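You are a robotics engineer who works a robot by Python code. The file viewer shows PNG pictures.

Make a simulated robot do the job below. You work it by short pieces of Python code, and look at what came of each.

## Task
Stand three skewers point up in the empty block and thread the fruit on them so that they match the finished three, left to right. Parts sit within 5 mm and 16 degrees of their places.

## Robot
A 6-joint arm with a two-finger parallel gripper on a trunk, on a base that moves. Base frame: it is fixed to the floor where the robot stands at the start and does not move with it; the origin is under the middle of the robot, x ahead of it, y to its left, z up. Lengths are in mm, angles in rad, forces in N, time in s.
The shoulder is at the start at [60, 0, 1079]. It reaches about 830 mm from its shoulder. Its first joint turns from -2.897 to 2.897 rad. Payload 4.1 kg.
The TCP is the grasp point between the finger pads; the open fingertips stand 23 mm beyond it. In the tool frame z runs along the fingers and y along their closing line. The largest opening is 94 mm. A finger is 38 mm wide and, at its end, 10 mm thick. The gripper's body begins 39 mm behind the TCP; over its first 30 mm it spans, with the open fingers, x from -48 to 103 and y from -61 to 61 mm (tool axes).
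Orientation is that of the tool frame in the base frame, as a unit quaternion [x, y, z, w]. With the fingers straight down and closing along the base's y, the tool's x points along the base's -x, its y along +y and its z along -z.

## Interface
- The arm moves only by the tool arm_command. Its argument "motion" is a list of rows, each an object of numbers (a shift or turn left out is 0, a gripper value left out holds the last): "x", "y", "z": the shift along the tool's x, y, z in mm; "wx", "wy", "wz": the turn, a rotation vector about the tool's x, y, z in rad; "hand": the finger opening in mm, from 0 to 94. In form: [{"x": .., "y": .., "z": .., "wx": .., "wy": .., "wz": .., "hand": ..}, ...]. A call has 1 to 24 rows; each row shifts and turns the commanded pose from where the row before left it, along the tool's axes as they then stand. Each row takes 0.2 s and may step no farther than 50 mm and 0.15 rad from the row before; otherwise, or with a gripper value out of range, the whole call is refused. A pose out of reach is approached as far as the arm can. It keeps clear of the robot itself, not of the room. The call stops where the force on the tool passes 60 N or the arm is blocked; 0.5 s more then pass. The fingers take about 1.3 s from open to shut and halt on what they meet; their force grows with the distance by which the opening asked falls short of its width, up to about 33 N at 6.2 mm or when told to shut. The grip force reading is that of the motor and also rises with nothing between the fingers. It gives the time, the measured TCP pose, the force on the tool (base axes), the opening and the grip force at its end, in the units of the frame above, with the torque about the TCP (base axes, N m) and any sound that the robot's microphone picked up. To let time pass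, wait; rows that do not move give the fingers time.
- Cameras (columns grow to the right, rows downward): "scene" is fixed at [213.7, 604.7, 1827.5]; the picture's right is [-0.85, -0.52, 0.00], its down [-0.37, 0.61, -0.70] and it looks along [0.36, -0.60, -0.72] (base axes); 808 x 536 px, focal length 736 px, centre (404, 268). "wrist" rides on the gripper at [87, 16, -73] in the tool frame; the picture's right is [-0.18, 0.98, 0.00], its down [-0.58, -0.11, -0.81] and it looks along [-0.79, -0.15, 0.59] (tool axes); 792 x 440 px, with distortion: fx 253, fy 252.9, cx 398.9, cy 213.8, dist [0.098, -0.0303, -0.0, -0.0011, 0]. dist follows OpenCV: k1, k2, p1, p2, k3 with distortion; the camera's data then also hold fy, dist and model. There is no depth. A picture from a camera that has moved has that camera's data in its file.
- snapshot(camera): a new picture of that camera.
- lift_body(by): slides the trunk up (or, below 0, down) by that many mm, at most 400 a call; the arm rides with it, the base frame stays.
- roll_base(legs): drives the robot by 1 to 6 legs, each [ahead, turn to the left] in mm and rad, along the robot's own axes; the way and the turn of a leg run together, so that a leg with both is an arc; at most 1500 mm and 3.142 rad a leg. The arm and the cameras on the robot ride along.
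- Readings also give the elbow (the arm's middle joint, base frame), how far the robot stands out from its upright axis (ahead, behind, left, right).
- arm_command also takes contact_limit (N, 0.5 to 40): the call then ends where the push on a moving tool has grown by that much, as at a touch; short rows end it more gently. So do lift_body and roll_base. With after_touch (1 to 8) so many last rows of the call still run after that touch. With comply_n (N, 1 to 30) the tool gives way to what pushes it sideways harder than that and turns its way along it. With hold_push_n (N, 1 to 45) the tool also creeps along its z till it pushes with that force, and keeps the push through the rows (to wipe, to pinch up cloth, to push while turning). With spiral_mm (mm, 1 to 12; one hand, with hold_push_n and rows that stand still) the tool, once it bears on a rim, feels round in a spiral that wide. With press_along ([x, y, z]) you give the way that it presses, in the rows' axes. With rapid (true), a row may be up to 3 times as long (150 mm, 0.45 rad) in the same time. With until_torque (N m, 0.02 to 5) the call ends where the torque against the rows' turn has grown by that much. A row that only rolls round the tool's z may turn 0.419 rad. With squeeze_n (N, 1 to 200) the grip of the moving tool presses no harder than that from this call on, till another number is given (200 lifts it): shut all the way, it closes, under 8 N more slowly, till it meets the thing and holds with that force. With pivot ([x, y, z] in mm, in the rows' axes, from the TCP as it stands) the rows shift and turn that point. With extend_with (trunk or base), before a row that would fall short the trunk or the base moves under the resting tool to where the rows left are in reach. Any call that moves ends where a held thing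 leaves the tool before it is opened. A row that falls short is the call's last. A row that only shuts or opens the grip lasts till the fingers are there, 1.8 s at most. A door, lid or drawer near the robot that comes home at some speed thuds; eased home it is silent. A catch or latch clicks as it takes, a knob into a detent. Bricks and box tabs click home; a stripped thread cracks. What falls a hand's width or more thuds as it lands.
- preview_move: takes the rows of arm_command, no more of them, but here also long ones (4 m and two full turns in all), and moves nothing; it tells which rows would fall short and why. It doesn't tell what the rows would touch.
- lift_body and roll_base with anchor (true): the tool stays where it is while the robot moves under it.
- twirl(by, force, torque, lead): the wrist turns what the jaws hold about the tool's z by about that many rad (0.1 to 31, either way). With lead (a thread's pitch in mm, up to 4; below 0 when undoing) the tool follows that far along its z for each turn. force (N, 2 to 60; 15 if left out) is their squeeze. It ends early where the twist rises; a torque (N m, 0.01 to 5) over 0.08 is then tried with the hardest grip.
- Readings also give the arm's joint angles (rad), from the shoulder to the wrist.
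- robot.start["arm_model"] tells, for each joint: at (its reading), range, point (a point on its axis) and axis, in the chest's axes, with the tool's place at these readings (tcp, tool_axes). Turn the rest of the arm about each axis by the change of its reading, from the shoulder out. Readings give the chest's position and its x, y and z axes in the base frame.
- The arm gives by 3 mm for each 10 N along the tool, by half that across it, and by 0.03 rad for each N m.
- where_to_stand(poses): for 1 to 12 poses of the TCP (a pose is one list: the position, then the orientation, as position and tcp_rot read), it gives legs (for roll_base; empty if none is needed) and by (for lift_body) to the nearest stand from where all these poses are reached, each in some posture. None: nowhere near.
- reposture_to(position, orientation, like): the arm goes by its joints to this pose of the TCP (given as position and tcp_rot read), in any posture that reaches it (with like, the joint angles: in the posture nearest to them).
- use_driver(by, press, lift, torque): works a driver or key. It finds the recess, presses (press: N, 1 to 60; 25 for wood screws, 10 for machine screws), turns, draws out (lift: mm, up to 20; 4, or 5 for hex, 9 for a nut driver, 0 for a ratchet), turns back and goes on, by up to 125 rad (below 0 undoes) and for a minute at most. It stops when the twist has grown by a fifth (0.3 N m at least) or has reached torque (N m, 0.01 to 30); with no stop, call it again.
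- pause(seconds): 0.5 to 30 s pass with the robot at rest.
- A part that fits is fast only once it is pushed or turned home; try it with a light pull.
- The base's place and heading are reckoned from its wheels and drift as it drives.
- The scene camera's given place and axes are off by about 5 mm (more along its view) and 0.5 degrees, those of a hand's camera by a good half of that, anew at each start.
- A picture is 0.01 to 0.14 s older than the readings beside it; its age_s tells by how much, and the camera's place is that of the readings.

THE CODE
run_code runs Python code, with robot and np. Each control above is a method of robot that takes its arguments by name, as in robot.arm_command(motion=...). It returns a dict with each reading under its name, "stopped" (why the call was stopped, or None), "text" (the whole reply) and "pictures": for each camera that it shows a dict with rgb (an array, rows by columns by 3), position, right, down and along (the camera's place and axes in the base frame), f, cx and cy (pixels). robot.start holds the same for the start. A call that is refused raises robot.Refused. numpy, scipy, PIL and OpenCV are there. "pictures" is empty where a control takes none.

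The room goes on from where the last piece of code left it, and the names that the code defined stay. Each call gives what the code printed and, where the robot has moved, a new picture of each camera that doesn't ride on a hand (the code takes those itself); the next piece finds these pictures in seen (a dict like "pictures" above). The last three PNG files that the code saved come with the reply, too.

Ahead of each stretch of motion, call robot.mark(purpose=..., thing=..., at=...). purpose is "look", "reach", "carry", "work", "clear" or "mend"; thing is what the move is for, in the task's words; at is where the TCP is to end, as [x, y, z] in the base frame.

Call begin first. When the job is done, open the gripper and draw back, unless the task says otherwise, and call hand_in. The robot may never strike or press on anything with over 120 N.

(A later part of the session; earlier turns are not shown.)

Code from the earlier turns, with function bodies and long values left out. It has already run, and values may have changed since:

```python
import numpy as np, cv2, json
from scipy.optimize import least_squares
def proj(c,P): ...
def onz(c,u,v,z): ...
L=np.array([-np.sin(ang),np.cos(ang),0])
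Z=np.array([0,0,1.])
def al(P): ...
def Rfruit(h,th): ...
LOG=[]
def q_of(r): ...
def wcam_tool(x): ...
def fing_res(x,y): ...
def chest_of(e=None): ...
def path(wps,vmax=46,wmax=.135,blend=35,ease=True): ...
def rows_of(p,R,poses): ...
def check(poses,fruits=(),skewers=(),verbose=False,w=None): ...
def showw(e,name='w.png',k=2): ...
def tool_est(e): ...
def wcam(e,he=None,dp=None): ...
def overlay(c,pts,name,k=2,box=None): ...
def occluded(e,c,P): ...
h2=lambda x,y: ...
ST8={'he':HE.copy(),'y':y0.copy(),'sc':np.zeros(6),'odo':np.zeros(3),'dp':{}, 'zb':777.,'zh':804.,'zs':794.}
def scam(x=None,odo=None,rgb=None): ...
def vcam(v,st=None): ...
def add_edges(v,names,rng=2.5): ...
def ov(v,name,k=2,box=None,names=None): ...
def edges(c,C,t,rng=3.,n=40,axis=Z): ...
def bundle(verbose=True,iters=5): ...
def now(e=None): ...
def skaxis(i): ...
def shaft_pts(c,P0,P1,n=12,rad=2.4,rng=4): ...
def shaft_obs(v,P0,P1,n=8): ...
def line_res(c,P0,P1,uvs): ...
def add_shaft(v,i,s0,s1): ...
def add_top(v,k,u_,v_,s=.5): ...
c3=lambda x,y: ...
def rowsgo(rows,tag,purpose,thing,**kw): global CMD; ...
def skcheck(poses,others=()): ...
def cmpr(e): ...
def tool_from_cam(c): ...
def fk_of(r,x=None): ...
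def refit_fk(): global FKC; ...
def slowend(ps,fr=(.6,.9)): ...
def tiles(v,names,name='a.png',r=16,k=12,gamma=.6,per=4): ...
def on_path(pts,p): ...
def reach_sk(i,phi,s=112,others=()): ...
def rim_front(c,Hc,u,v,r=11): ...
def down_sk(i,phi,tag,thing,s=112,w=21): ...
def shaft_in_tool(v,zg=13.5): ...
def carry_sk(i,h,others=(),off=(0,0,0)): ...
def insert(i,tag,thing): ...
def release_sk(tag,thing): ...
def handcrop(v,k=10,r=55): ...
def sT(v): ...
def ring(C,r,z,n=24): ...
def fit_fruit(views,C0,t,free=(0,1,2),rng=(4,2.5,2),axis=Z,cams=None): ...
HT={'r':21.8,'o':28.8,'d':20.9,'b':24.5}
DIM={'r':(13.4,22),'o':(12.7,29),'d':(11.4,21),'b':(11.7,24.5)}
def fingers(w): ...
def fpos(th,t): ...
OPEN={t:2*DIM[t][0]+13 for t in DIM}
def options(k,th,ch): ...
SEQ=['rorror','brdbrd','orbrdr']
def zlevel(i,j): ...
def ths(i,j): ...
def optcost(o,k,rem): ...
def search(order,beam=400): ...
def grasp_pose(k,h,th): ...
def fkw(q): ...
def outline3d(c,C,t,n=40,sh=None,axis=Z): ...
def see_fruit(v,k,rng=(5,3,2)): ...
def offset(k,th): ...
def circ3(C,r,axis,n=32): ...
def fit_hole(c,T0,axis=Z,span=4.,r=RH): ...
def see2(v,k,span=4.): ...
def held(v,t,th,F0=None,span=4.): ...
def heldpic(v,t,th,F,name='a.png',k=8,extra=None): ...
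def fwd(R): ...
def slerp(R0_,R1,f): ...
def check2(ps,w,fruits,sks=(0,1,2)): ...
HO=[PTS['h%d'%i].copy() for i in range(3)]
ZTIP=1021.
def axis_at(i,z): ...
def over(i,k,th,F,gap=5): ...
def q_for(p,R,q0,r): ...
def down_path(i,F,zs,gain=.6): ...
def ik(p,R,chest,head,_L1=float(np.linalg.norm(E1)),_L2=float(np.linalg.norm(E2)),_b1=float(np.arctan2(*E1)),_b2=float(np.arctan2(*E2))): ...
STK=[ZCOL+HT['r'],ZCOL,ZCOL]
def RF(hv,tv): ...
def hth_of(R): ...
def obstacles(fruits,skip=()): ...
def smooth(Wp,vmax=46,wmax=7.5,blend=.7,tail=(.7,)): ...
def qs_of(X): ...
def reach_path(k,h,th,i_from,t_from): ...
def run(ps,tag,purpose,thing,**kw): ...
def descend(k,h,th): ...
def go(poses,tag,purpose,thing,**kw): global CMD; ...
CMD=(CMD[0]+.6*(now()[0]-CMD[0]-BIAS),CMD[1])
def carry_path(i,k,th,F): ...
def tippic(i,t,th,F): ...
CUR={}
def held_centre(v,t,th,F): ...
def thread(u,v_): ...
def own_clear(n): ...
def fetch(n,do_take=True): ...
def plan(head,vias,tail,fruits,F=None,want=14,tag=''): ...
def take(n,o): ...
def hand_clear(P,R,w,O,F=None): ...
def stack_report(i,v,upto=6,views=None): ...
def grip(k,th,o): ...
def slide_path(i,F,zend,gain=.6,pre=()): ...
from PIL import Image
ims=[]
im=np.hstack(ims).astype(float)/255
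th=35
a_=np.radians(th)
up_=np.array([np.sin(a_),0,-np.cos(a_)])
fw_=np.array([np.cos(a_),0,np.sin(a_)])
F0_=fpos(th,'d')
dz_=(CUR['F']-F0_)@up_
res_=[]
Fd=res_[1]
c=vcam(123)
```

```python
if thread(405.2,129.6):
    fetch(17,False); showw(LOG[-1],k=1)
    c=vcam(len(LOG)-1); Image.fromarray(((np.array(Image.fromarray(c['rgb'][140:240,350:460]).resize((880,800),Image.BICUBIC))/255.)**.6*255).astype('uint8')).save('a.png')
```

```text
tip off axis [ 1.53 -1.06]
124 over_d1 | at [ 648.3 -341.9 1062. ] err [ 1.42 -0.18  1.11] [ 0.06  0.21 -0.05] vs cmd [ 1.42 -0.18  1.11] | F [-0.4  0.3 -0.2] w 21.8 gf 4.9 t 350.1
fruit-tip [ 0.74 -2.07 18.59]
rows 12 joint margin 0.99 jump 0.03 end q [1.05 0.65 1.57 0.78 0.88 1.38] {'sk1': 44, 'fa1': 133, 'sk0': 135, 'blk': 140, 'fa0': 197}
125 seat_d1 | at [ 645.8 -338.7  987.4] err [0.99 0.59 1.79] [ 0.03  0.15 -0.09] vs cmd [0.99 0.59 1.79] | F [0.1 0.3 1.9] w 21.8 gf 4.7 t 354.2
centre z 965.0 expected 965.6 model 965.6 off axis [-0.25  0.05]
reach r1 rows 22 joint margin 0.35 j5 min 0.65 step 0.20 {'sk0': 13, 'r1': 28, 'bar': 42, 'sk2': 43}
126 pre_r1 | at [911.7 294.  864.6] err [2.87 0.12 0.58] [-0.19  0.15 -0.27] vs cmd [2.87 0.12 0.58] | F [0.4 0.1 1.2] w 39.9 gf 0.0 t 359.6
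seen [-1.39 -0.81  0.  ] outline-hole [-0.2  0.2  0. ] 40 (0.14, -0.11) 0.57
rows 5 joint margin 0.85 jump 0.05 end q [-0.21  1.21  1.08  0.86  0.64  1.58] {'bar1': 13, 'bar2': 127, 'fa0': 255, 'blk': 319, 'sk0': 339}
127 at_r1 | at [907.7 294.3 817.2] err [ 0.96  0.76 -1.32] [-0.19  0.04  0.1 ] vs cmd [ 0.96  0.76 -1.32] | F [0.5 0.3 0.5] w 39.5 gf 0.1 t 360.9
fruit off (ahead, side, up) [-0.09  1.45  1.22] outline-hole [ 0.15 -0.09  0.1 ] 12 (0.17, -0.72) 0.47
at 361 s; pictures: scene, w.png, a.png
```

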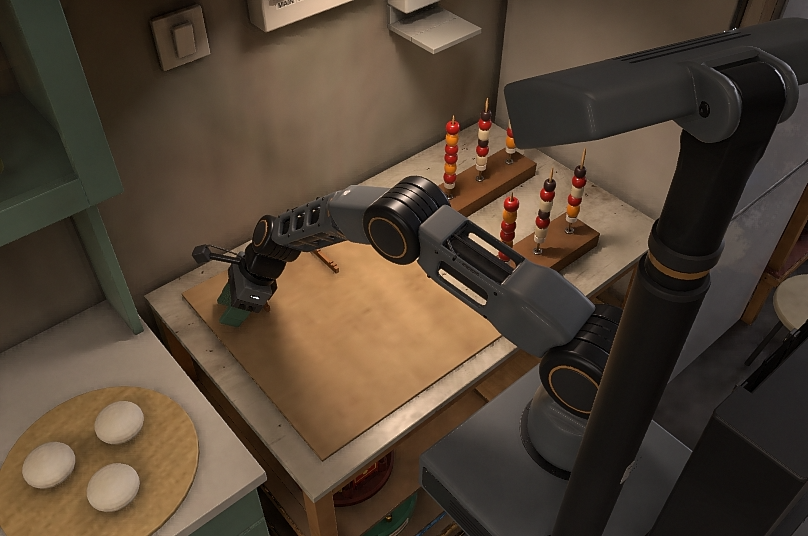

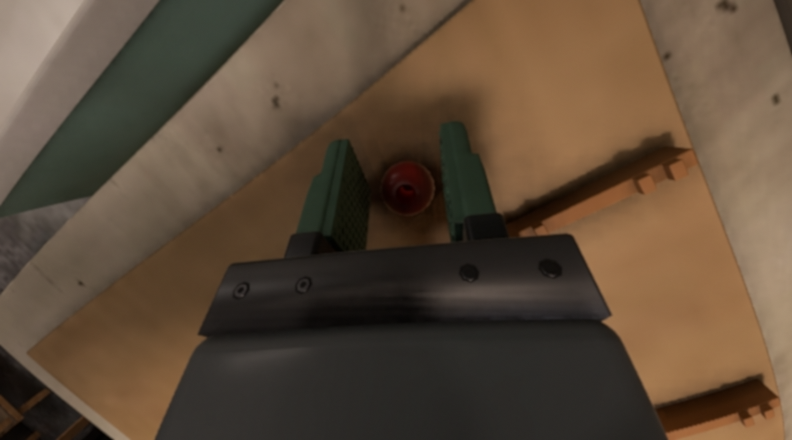

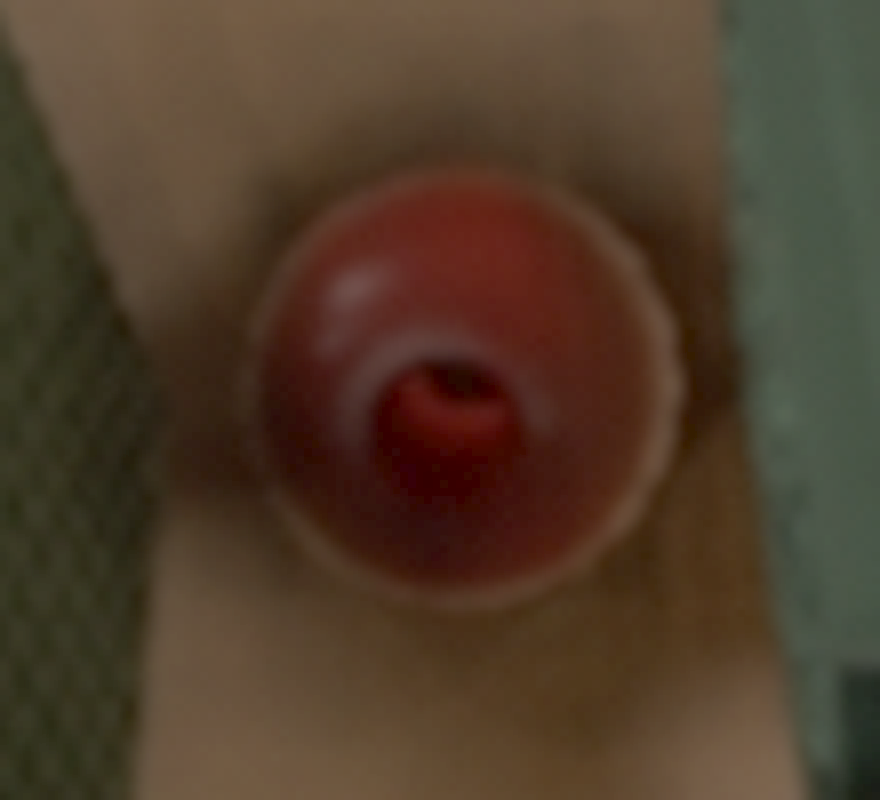

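```python
take(17,CUR['o'])
def outline_held(v,t,th,F):
    a_=np.radians(th); up_=np.array([np.sin(a_),0,-np.cos(a_)]); fw_=np.array([np.cos(a_),0,np.sin(a_)])
    c=wcam_tool(ST8['he']); c['rgb']=LOG[v]['wrist']['rgb']; C=F.copy()
    for rg in (4,2.5,2):
        ed=edges(c,C,t,rg,axis=up_); ed=[np.array([x[i] for x in ed]) for i in range(3)]
        f=least_squares(lambda d:((proj(c,outline3d(c,C+fw_*d[0]+np.array([0,d[1],0]),t,axis=up_))[ed[0]]-ed[1])*ed[2]).sum(1),[0,0],loss='soft_l1',f_scale=.5)
        C=C+fw_*f.x[0]+np.array([0,f.x[1],0])
    print(v,C,(C-F)@fw_,(C-F)[1],len(f.fun),np.median(np.abs(f.fun))); return C
Fo=outline_held(len(LOG)-1,'r',35,CUR['F']); print(CUR['F'],fpos(35,'r'))
```

```text
128 grip_r1 stopped: None | at [910.  294.3 817.2] vs cmd [ 1.95  1.62 -1.03] | F [-0.1  0.9  0.2] w 26.8 gf 7.0 t 362.6
held: hole off (ahead, side) [-5.29 -2.23] 0.31
carry r1 rows 20 joint margin 0.75 j5 min 0.66 step 0.14 {'sk1': 15, 'sk2': 17, 'sk0': 42, 'bar': 44}
129 near_2_5 | at [ 621.4 -345.4 1065.8] err [ 2.47  1.87 -2.29] [-0.05  0.27  0.02] vs cmd [ 2.47  1.87 -2.29] | F [0.3 0.8 0.3] w 26.7 gf 7.1 t 367.1
held: hole off (ahead, side) [ 1.41 -2.69] 0.46
axis at [399.2 137.5] crop origin 377 121
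129 [-15.8   -5.45  11.65] -0.34325709945673194 -1.8700846298712142 11 1.3009077781201668
[-15.52  -3.58  11.85] [-12.47   0.    15.47]
at 367 s; pictures: scene, a.png, w.png
```

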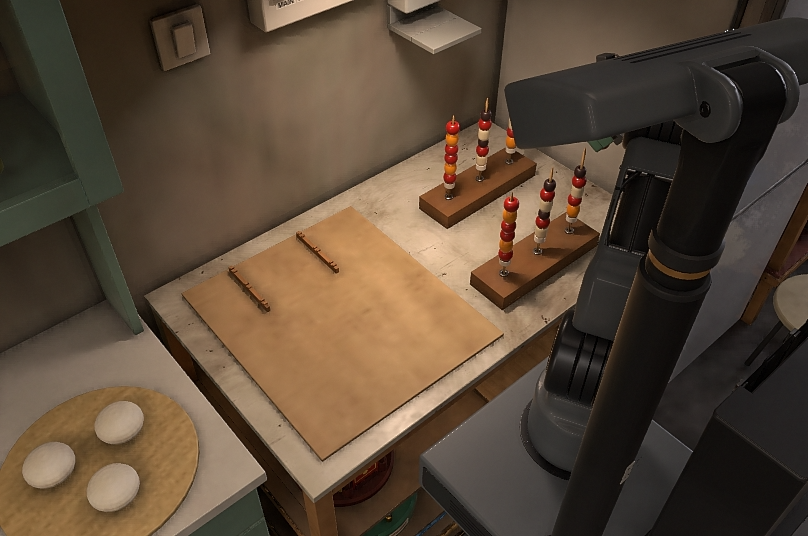

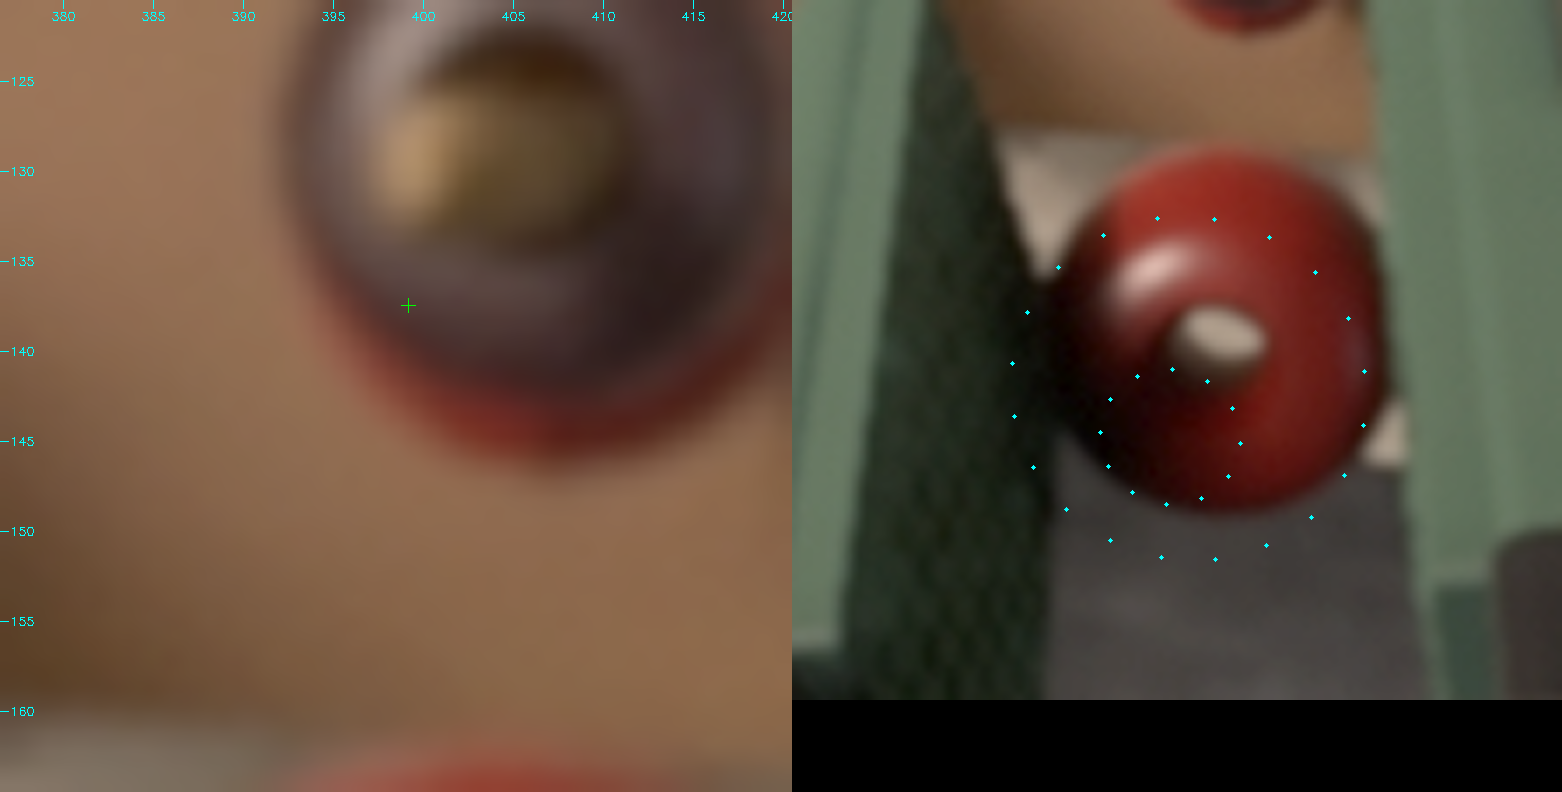

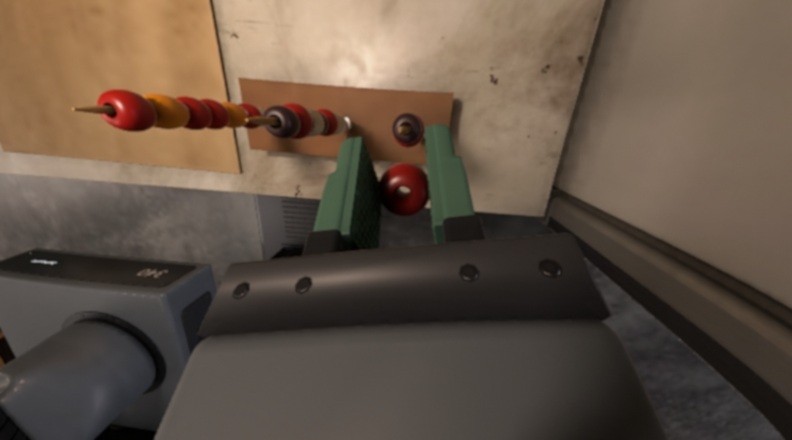

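```python
F0_=fpos(35,'r'); dz_=(CUR['F']-F0_)@up_; print(dz_)
v=len(LOG)-1
Fa=outline_held(v-1,'r',35,F0_+up_*dz_); Fb=outline_held(v,'r',35,F0_+up_*dz_)
heldpic(v,'r',35,Fb,'a.png',k=7); heldpic(v-1,'r',35,Fb,'b.png',k=7)
c=vcam(v)
for z in (STK[2],1005,1021): print(z,proj(c,np.r_[HO[2][:2],z]).round(1))
print(al(onz(c,406,128.7,STK[2])-HO[2]), al(onz(c,400,129.7,ZTIP)-HO[2]))
```

```text
1.211237482962815
128 [-12.25  -0.5   14.14] -0.590100125721271 -0.4965830694485166 22 0.46201532671339685
129 [-12.14  -0.73  14.22] -0.44856060085522337 -0.7343987935395846 30 0.2861084285470996
976.0999999999999 [405.6 134. ]
1005 [401.9 136. ]
1021 [399.2 137.5]
[  3.72  -0.03 159.31] [  4.23  -0.24 204.21]
at 367 s; pictures: a.png, b.png
```

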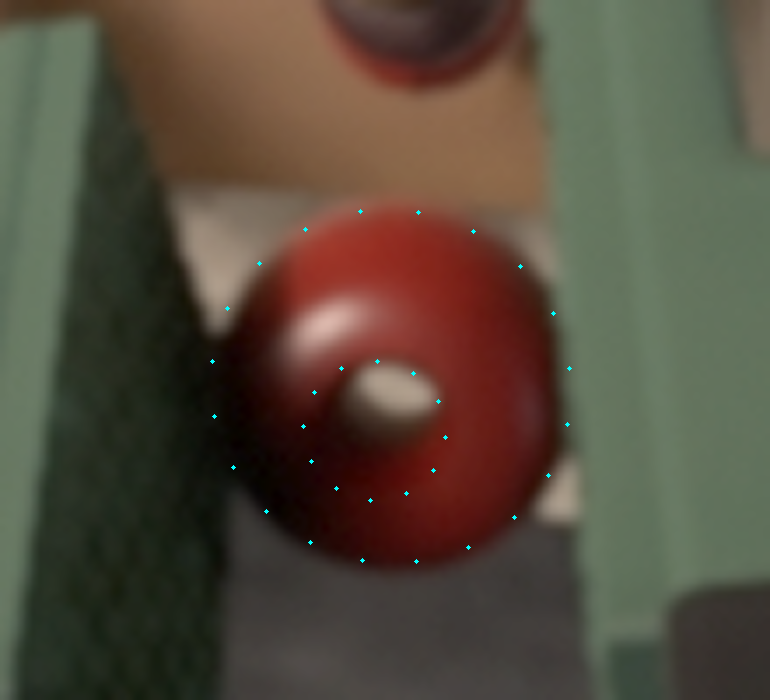

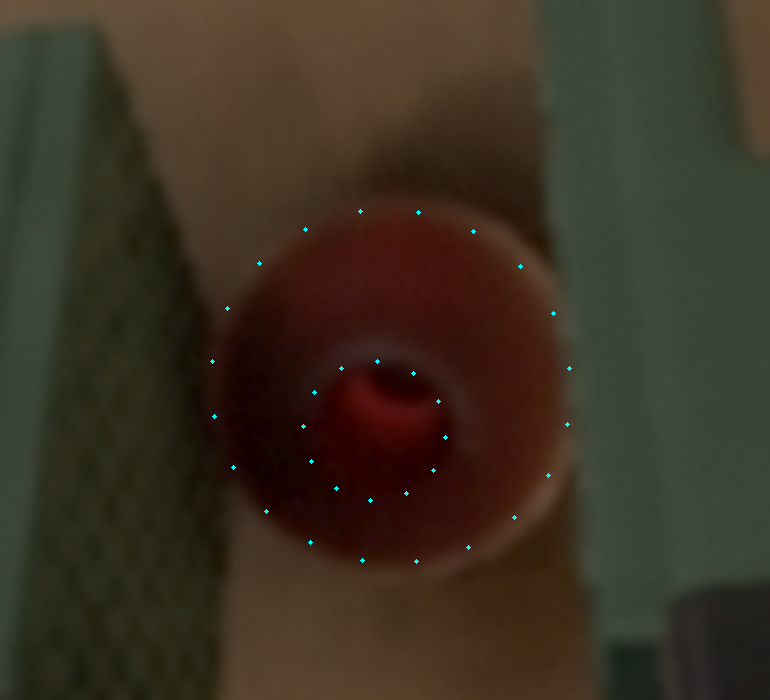

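```python
CUR['F']=(Fa+Fb)/2+np.array([0,.25,0])
print(thread(399.8,130.0))
```

```text
tip off axis [ 4.06 -0.13]
130 over_r1 | at [ 648.7 -339.1 1057.6] err [ 0.77  1.23 -0.12] [-0.06  0.24 -0.02] vs cmd [ 0.77  1.23 -0.12] | F [ 0.3  0.3 -0.8] w 26.7 gf 6.9 t 368.1
fruit-tip [-0.83 -0.21 17.98]
rows 11 joint margin 1.01 jump 0.02 end q [1.05 0.62 1.56 0.76 0.91 1.42] {'sk1': 54, 'sk0': 140, 'fa1': 146, 'blk': 158, 'fa0': 207}
131 seat_r1 | at [ 645.9 -339.7 1005.1] err [1.43 0.28 1.34] [-0.04  0.24  0.02] vs cmd [1.43 0.28 0.  ] | F [ 0.2 -0.7  0.9] w 26.7 gf 7.0 t 371.6
["stopped in row 11: the force on the tool changed by as much as was asked; the commanded pose now lies on the row's line, as far along as the tool got"]
centre z 986.5 expected 987.0 model 987.0 off axis [ 0.48 -0.93]
True
at 372 s; pictures: scene, w.png
```

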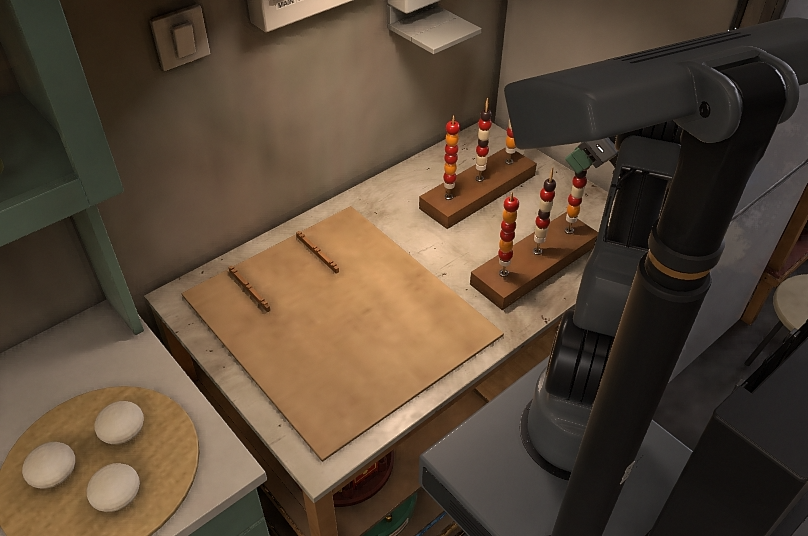

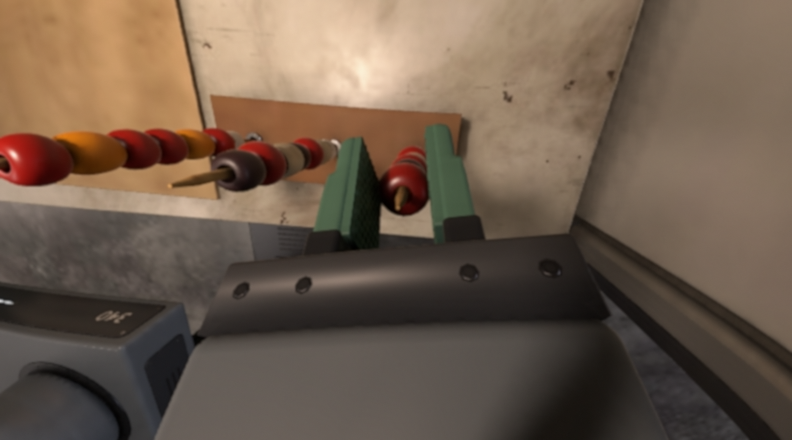

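```python
p,R=CMD; h0,th0=hth_of(R); fw=fwd(R); w0=OPEN['r']; print(h0,th0,al(fw),al(p))
offs=[(0,0,0),(-8,3,0),(-22,9,0),(-42,18,2),(-68,32,10),(-94,48,24),(-112,60,38),(-120,65,45)]
psC=[(p+fw*a+Z*z+L*l,R,w0) for a,z,l in offs]
check(psC,[],(0,1,2))
print(robot.preview_move(motion=rows_of(*CMD,psC))['text'])
for q in psC[1:]: check([q],[],(0,1,2))
```

```text
11.999154397601496 34.921861496013484 [0.98 0.21 0.  ] [ 644.48 -339.95 1005.11]
rows 8 joint margin 0.77 jump 0.07 end q [1.26 0.33 1.79 0.71 1.07 1.3 ] {'sk2': 6, 'sk1': 48, 'fa2': 113, 'sk0': 140, 'fa1': 147}
every row is in reach
rows 1 joint margin 1.00 jump 0.02 end q [1.07 0.61 1.57 0.76 0.92 1.41] {'sk2': 6, 'sk1': 48, 'fa2': 120, 'sk0': 143, 'fa1': 154}
rows 1 joint margin 0.98 jump 0.04 end q [1.1  0.59 1.58 0.75 0.94 1.39] {'sk2': 6, 'sk1': 52, 'fa2': 133, 'sk0': 147, 'fa1': 166}
rows 1 joint margin 0.96 jump 0.08 end q [1.13 0.55 1.61 0.74 0.97 1.37] {'sk2': 11, 'sk1': 58, 'sk0': 152, 'fa2': 152, 'blk': 177}
rows 1 joint margin 0.91 jump 0.13 end q [1.18 0.5  1.66 0.73 1.   1.35] {'sk2': 31, 'sk1': 69, 'sk0': 156, 'fa2': 179, 'blk': 192}
rows 1 joint margin 0.85 jump 0.19 end q [1.22 0.42 1.72 0.72 1.03 1.33] {'sk2': 58, 'sk1': 85, 'sk0': 159, 'fa2': 207, 'blk': 211}
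rows 1 joint margin 0.80 jump 0.25 end q [1.25 0.36 1.77 0.71 1.06 1.31] {'sk2': 77, 'sk1': 98, 'sk0': 161, 'blk': 227, 'fa2': 227}
rows 1 joint margin 0.77 jump 0.28 end q [1.26 0.33 1.79 0.71 1.07 1.3 ] {'sk2': 86, 'sk1': 104, 'sk0': 163, 'blk': 234, 'fa2': 236}
at 372 s; pictures: scene
```

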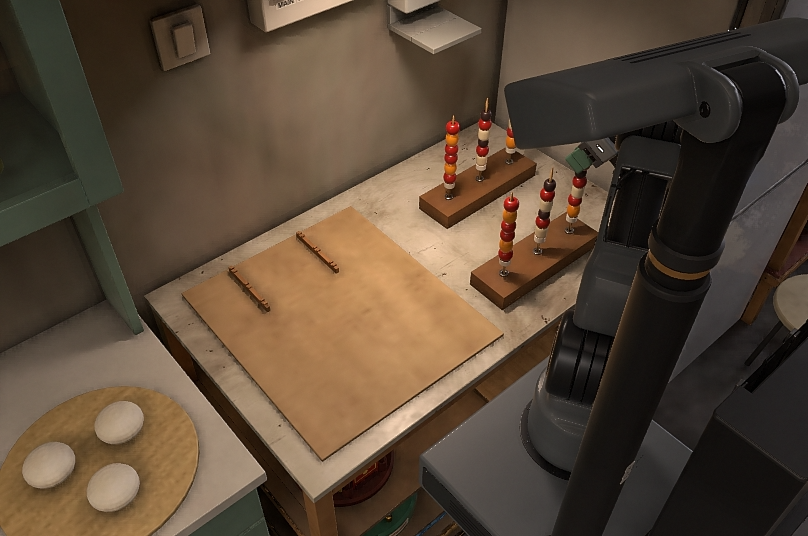

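```python
offs=[(0,0,0,0),(-8,3,0,0),(-22,9,0,0),(-42,18,2,2),(-64,32,10,8),(-84,48,24,15),(-98,60,38,21),(-104,65,45,24)]
psC=[(p+fw*a+Z*z+L*l,Rfruit(h0,th0+dt) if dt else R,w0) for a,z,l,dt in offs]
check(psC,[],(0,1,2))
print(robot.preview_move(motion=rows_of(*CMD,psC))['text'])
for q in psC[3:]: check([q],[],(0,1,2))
```

```text
rows 8 joint margin 0.71 jump 0.13 end q [1.34 0.41 1.86 1.15 1.21 0.95] {'sk2': 6, 'sk1': 48, 'fa2': 113, 'sk0': 140, 'fa1': 147}
every row is in reach
rows 1 joint margin 0.95 jump 0.09 end q [1.14 0.56 1.62 0.79 0.97 1.33] {'sk2': 11, 'sk1': 58, 'sk0': 152, 'fa2': 153, 'blk': 177}
rows 1 joint margin 0.88 jump 0.22 end q [1.21 0.51 1.68 0.9  1.03 1.21] {'sk2': 31, 'sk1': 67, 'sk0': 154, 'fa2': 179, 'blk': 191}
rows 1 joint margin 0.81 jump 0.34 end q [1.27 0.46 1.76 1.02 1.11 1.09] {'sk2': 54, 'sk1': 80, 'sk0': 155, 'fa2': 204, 'blk': 209}
rows 1 joint margin 0.74 jump 0.43 end q [1.32 0.43 1.83 1.11 1.18 1.  ] {'sk2': 71, 'sk1': 92, 'sk0': 156, 'fa2': 222, 'blk': 223}
rows 1 joint margin 0.71 jump 0.47 end q [1.34 0.41 1.86 1.15 1.21 0.95] {'sk2': 78, 'sk1': 97, 'sk0': 156, 'blk': 229, 'fa2': 229}
at 372 s; pictures: scene
```

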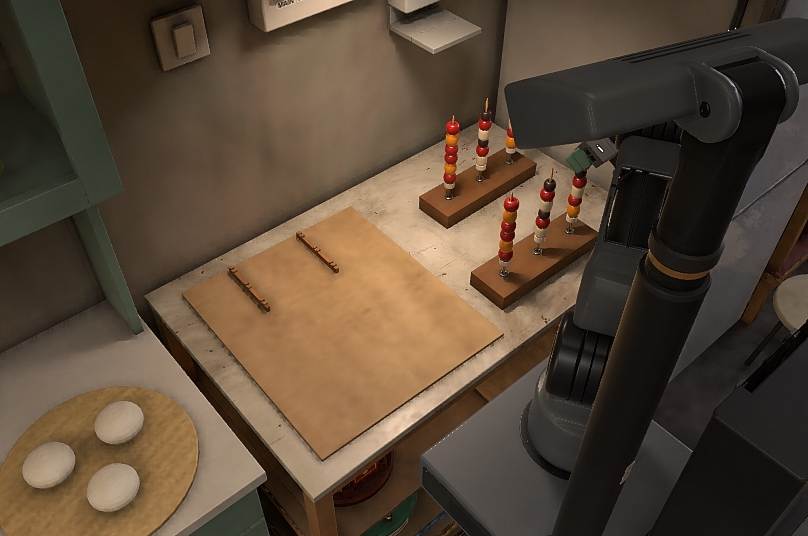

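```python
r=LOG[-1]['r']; print([k for k in r.keys()])
for e in LOG[-30:]:
    r=e['r']; k=[x for x in r if 'elbow' in x][0]; j=[x for x in r if 'joint' in x][0]
    print(e['tag'],al(np.array(r[k])).round(),np.round(r[j],2))
```

```text
['stopped', 'text', 't', 'position', 'tcp_rot', 'force', 'moment', 'grip_width', 'grasp_force', 'joint angles', 'elbow', "joints allow a turn about the tool's z of", 'trunk travel left (down, up)', 'robot x, y, heading', 'stands out', 'chest position', 'chest axes', 'stopped in row 11']
pre_r6 [ 521.   16. 1287.] [0.28 0.73 0.   2.24 1.71 0.95 0.19]
at_r6 [ 543.   10. 1249.] [0.28 0.87 0.   2.19 1.77 0.96 0.09]
grip_r6 [ 544.    6. 1251.] [0.28 0.88 0.   2.18 1.76 0.96 0.1 ]
near_2_1 [ 358.  -79. 1343.] [1.2  0.46 0.   1.76 1.21 1.   1.12]
over_r6 [ 368.  -86. 1332.] [1.14 0.51 0.   1.71 1.23 0.96 1.14]
seat_r6 [ 397. -144. 1270.] [1.14 0.79 0.   1.74 1.46 0.89 0.76]
pre_b1 [ 525.   52. 1288.] [0.11 0.72 0.   2.25 1.45 0.99 0.2 ]
at_b1 [ 555.   52. 1249.] [0.11 0.88 0.   2.18 1.51 0.98 0.1 ]
grip_b1 [ 555.   52. 1249.] [0.11 0.88 0.   2.19 1.52 0.98 0.1 ]
near_2_2 [ 357.  -80. 1341.] [1.2  0.47 0.   1.75 1.21 1.01 1.12]
over_b1 [ 373.  -86. 1333.] [1.13 0.5  0.   1.73 1.25 0.95 1.12]
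seat_b1 [ 393. -138. 1281.] [1.14 0.75 0.   1.73 1.43 0.9  0.82]
pre_r4 [ 525.  114. 1290.] [-0.14  0.73  0.    2.23  1.35  1.    0.22]
at_r4 [ 553.  116. 1248.] [-0.14  0.88  0.    2.17  1.4   0.99  0.11]
grip_r4 [ 557.  118. 1250.] [-0.14  0.88  0.    2.17  1.41  0.99  0.11]
near_2_3 [ 355.  -83. 1339.] [1.21 0.48 0.   1.75 1.21 1.01 1.12]
over_r4 [ 370.  -87. 1333.] [1.14 0.51 0.   1.71 1.25 0.96 1.13]
seat_r4 [ 389. -126. 1297.] [1.14 0.69 0.   1.75 1.4  0.91 0.87]
pre_d1 [ 587.  169. 1150.] [-0.3   1.23  0.    0.88  0.48  0.51  2.39]
at_d1 [ 592.  171. 1122.] [-0.29  1.32  0.    0.85  0.54  0.46  2.32]
grip_d1 [ 591.  170. 1122.] [-0.3   1.32  0.    0.84  0.52  0.47  2.34]
near_2_4 [ 376.  -82. 1334.] [1.1  0.5  0.   1.54 0.69 1.05 1.5 ]
over_d1 [ 391.  -90. 1328.] [1.05 0.55 0.   1.48 0.69 1.02 1.54]
seat_d1 [ 403. -109. 1306.] [1.05 0.64 0.   1.57 0.78 0.88 1.39]
pre_r1 [ 586.  143. 1183.] [-0.21  1.11  0.    1.1   0.79  0.68  1.68]
at_r1 [ 591.  146. 1157.] [-0.21  1.21  0.    1.08  0.85  0.64  1.59]
grip_r1 [ 594.  142. 1151.] [-0.21  1.22  0.    1.06  0.84  0.64  1.6 ]
near_2_5 [ 379.  -85. 1332.] [1.1  0.52 0.   1.53 0.69 1.04 1.49]
over_r1 [ 390.  -89. 1329.] [1.05 0.55 0.   1.5  0.7  1.   1.53]
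seat_r1 [ 400. -103. 1311.] [1.05 0.62 0.   1.56 0.75 0.91 1.43]
at 372 s; pictures: none, as the robot has not moved
```

```python
e=run(psC,'clear_end','clear','fruit on the skewers'); showw(e,k=2)
v=len(LOG)-1
rgb=LOG[v]['scene']['rgb']
Image.fromarray(rgb[85:320,405:615]).resize((1050,1175),Image.BICUBIC).save('a.png')
for i in range(3): stack_report(i,v)
```

```text
132 clear_end | at [ 542.  -316.1 1070.1] err [-0.76  0.45 -0.05] [-0.15 -0.06 -0.22] vs cmd [-0.76  0.45 -0.05] | F [-0.4 -0.1 -0.8] w 39.9 gf 0.0 t 373.9
0 0 r off (a,l,z) [ 0.9  2.2 -0.3] 51 0.24
0 1 o off (a,l,z) [ 1.1  4.  -3.7] 62 0.78
0 2 r off (a,l,z) [0.8 4.3 0.6] 67 0.47
0 3 r off (a,l,z) [ 1.2  5.4 -5. ] 56 0.81
0 4 o off (a,l,z) [ 1.3  5.1 -3.2] 61 0.45
0 5 r off (a,l,z) [ 0.6  5.2 -1.3] 73 0.46
1 1 r off (a,l,z) [ 2.  -1.5 -0.7] 53 0.2
1 2 d off (a,l,z) [ 0.7  0.9 -8.8] 43 0.8
1 4 r off (a,l,z) [ 2.9 -2.4 -3.9] 59 0.63
1 5 d off (a,l,z) [ 2.3 -3.3 -2.5] 68 0.38
2 0 o off (a,l,z) [-1.   5.5  4.3] 29 0.18
2 1 r off (a,l,z) [  72.2 -104.5 -102.5] 35 0.37
2 3 r off (a,l,z) [ 3.7  0.3 -1.9] 59 0.52
2 4 d off (a,l,z) [ 4.5  0.1 -3.2] 57 0.54
2 5 r off (a,l,z) [ 2.7 -0.3 -2.3] 73 0.47
at 374 s; pictures: scene, w.png, a.png
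```

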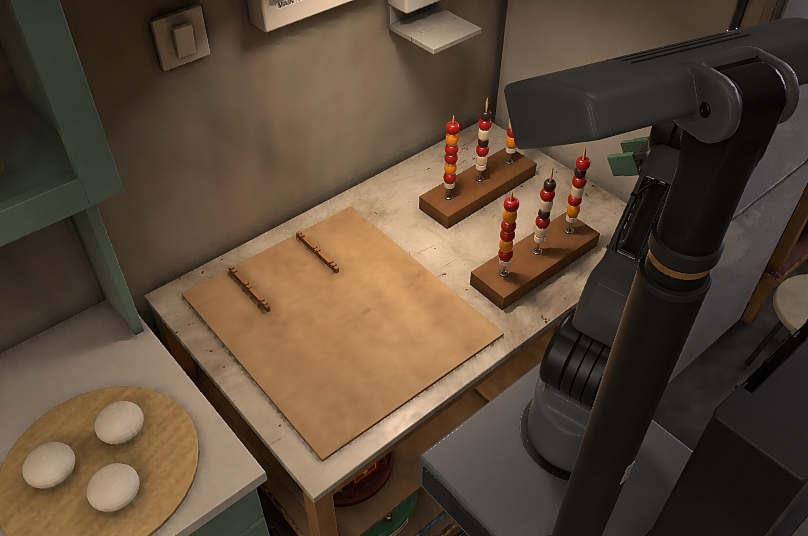

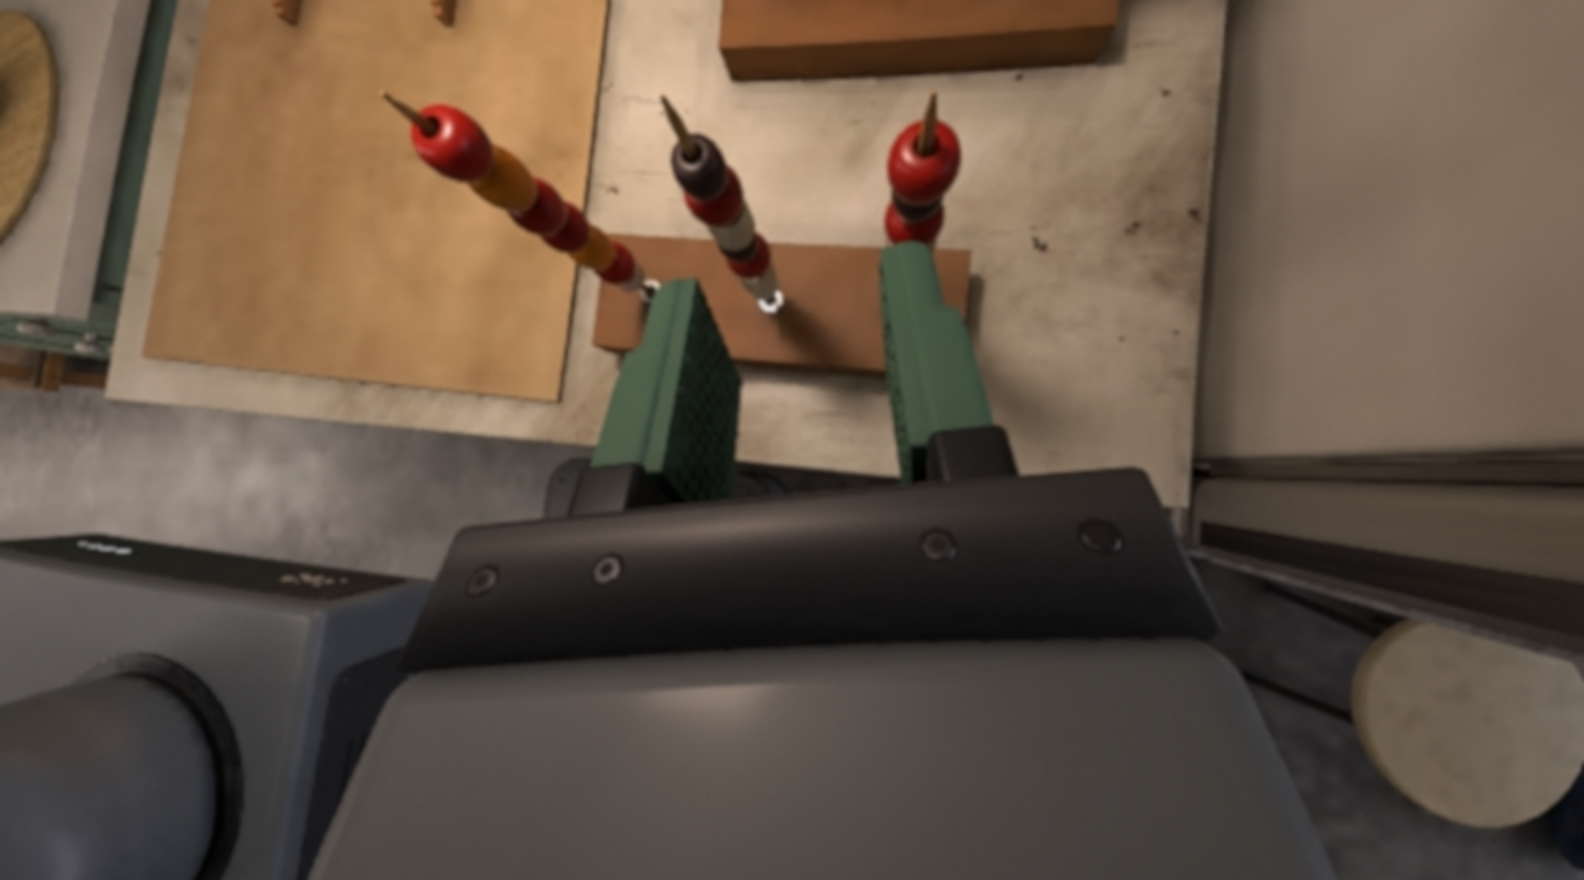

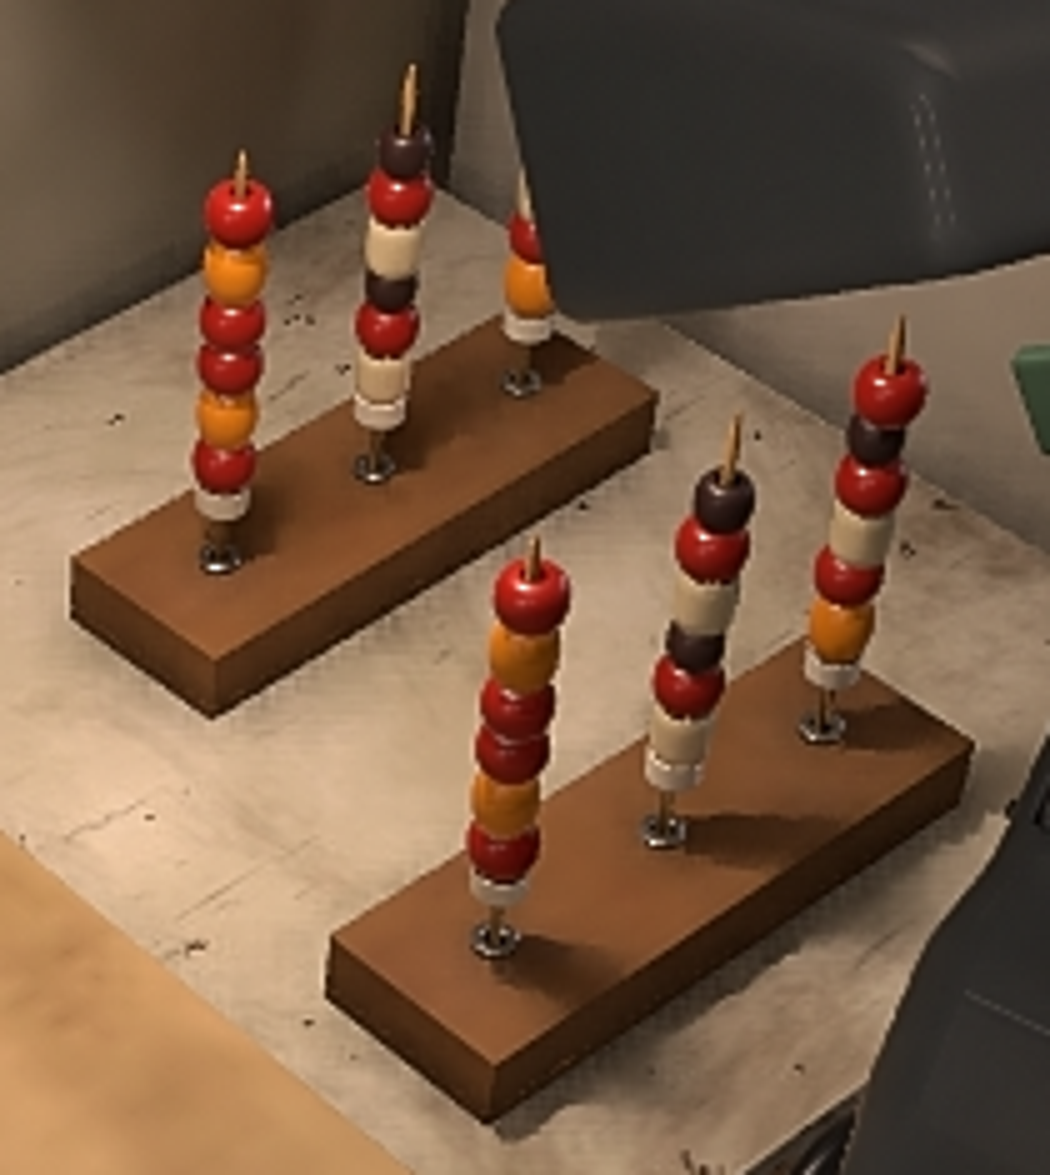

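```python
s0=robot.start['pictures']['scene']['rgb']
Image.fromarray(np.hstack([np.array(Image.fromarray(x[65:320,405:615]).resize((735,892),Image.BICUBIC)) for x in (s0,LOG[-1]['scene']['rgb'])])).save('a.png')
print([(n,e['tag']) for n,e in enumerate(LOG) if n>=55 and e['tag'].split('_')[0] in('near','over','seat','clear')])
def inview(c,P,m=25):
    uv=proj(c,P); return m<uv[0]<792-m and m<uv[1]<230
for i,v0 in ((0,100),(1,103)):
    j=5; t=SEQ[i][j]; P0=np.r_[HO[i][:2],zlevel(i,j)]
    vs=[n for n in range(v0,len(LOG)) if LOG[n]['tag'].split('_')[0] in('near','over','seat','clear') and inview(vcam(n),P0)]
    print(i,vs)
    C,n,m=fit_fruit(vs,P0,t,rng=(7,4,2.5,2)); print(i,'all views',al(C-P0).round(2),n,round(m,2))
    for v in vs:
        C1,n,m=fit_fruit([v],C,t,free=(0,1),rng=(4,2.5,2)); print('  ',v,LOG[v]['tag'],al(C1-P0).round(1),n,round(m,2))
```

```text
[(57, 'near_0_5'), (58, 'over_r5'), (59, 'seat_r5'), (63, 'near_1_0'), (64, 'over_b3'), (65, 'seat_b3'), (69, 'near_1_1'), (70, 'over_r8'), (71, 'seat_r8'), (75, 'near_1_2'), (76, 'over_d3'), (77, 'seat_d3'), (81, 'near_1_3'), (82, 'over_b2'), (83, 'seat_b2'), (87, 'near_1_4'), (88, 'over_r7'), (89, 'seat_r7'), (93, 'near_1_5'), (94, 'over_d2'), (95, 'seat_d2'), (99, 'near_2_0'), (100, 'over_o2'), (101, 'seat_o2'), (105, 'near_2_1'), (106, 'over_r6'), (107, 'seat_r6'), (111, 'near_2_2'), (112, 'over_b1'), (113, 'seat_b1'), (117, 'near_2_3'), (118, 'over_r4'), (119, 'seat_r4'), (123, 'near_2_4'), (124, 'over_d1'), (125, 'seat_d1'), (129, 'near_2_5'), (130, 'over_r1'), (131, 'seat_r1'), (132, 'clear_end')]
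0 [100, 105, 106, 107, 111, 112, 117, 118, 123, 124, 129, 130, 131, 132]
0 all views [0.15 3.18 0.13] 442 0.52
   100 over_o2 [0.  2.  0.1] 33 0.64
   105 near_2_1 [0.2 3.3 0.1] 37 0.41
   106 over_r6 [0.1 3.  0.1] 34 0.55
   107 seat_r6 [0.1 3.2 0.1] 0 9
   111 near_2_2 [0.4 3.9 0.1] 38 0.38
   112 over_b1 [0.5 3.1 0.1] 33 0.55
   117 near_2_3 [0.1 3.7 0.1] 37 0.35
   118 over_r4 [0.2 2.3 0.1] 34 0.74
   123 near_2_4 [0.  3.5 0.1] 33 0.44
   124 over_d1 [0.3 3.2 0.1] 35 0.51
   129 near_2_5 [0.5 3.7 0.1] 34 0.45
   130 over_r1 [0.3 3.1 0.1] 35 0.4
   131 seat_r1 [0.  0.9 0.1] 25 0.23
   132 clear_end [-0.5  3.6  0.1] 38 0.3
1 [105, 106, 111, 112, 113, 117, 118, 119, 123, 124, 125, 129, 130, 131, 132]
1 all views [ 1.48 -3.77 -0.99] 362 0.53
   105 near_2_1 [ 1.7 -3.  -1. ] 28 0.41
   106 over_r6 [-1.1 -8.1 -1. ] 27 0.84
   111 near_2_2 [ 1.9 -2.9 -1. ] 28 0.24
   112 over_b1 [ 0.6 -7.1 -1. ] 26 1.04
   113 seat_b1 [ 1.6 -4.7 -1. ] 21 0.77
   117 near_2_3 [ 1.7 -3.  -1. ] 29 0.26
   118 over_r4 [ 0.1 -8.  -1. ] 26 0.84
   119 seat_r4 [ 1.6 -3.3 -1. ] 24 0.58
   123 near_2_4 [ 1.2 -3.4 -1. ] 24 0.39
   124 over_d1 [ 1.5 -3.8 -1. ] 22 0.41
   125 seat_d1 [ 1.4 -3.8 -1. ] 23 0.3
   129 near_2_5 [ 1.6 -3.4 -1. ] 23 0.34
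   130 over_r1 [ 1.5 -4.3 -1. ] 22 0.44
   131 seat_r1 [ 1.3 -4.6 -1. ] 21 0.39
   132 clear_end [ 1.1 -4.1 -1. ] 32 0.28
at 374 s; pictures: a.png
```

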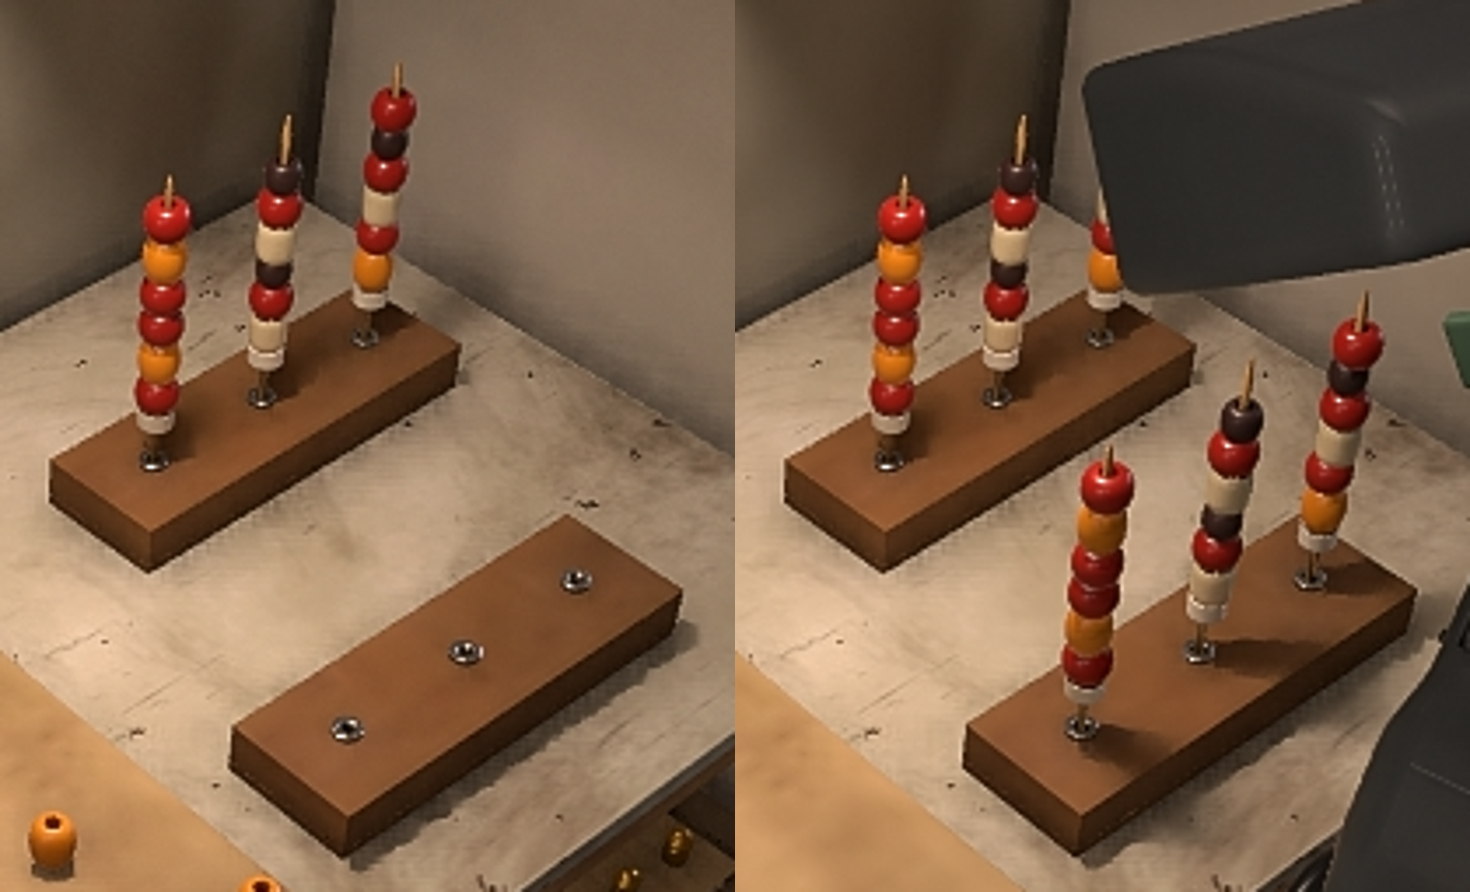

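```python
r=robot.pause(seconds=3); print(r['text'][:400])
w=robot.snapshot(camera='wrist')['pictures']['wrist']['rgb']; s=robot.snapshot(camera='scene')['pictures']['scene']['rgb']
g=lambda x:cv2.cvtColor(x,cv2.COLOR_RGB2GRAY).astype('float32')
for nm,(x0,y0,x1,y1) in {'S0':(185,35,265,110),'S1':(320,40,385,120),'S2':(430,38,495,112)}.items():
    print(nm,np.round(cv2.phaseCorrelate(g(LOG[-1]['wrist']['rgb'])[y0:y1,x0:x1],g(w)[y0:y1,x0:x1])[0],2))
Image.fromarray(np.hstack([s0,s])).save('a.png')
```

```text
t: 376.9
position: [415.0, -470.3, 1070.6]
tcp_rot: [0.869, -0.049, 0.491, 0.028]
force: [-0.2, 0.4, 0.4]
mean force: [-0.1, 0.01, -0.07]
moment: [0.01, 0.0, 0.02]
grip_width: 39.9
grasp_force: 0.0
joint angles: [1.342, 0.408, 0.0, 1.859, 1.15, 1.215, 0.956]
elbow: [292.5, -173.1, 1353.0]
trunk travel left (down, up): [-509.0, 81.0]
robot x, y, heading: [246.2, 0.9, -0.317]
stands out: [342.0, 263
S0 [0.08 0.32]
S1 [-0.18 -0.15]
S2 [-0.3   0.39]
at 377 s; pictures: scene, a.png
```

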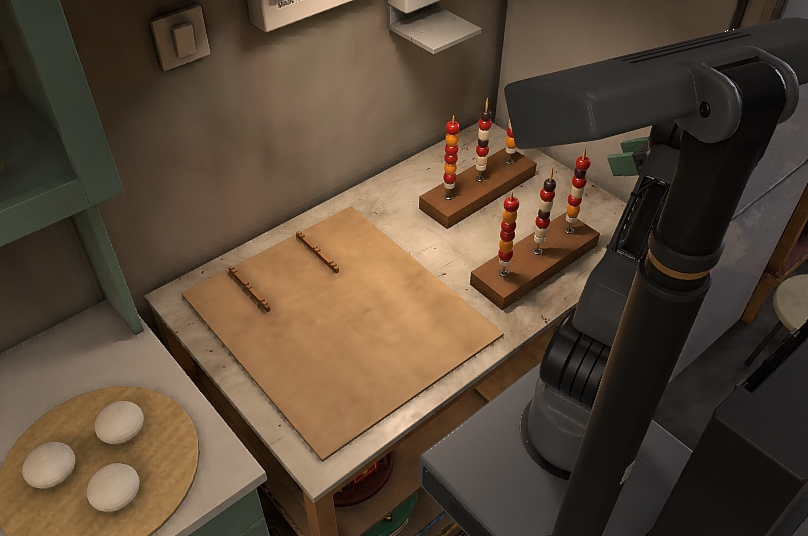

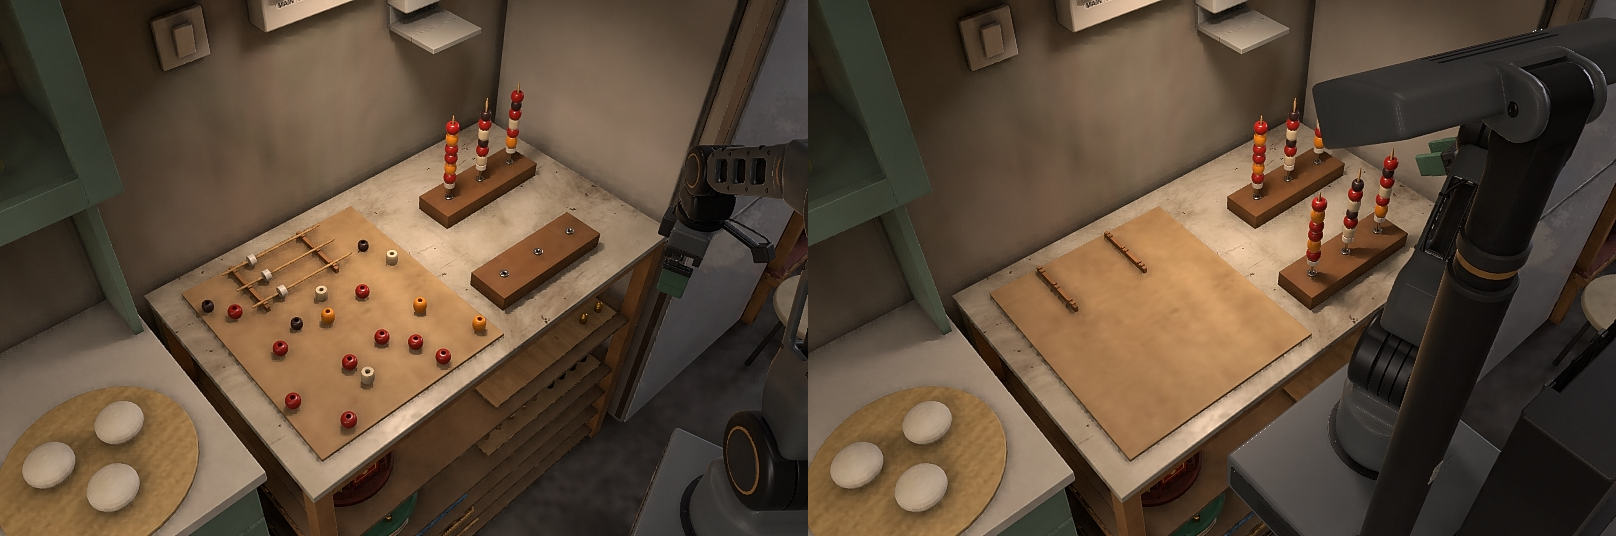

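Request:
hand_in()

```text
Handed in.
```

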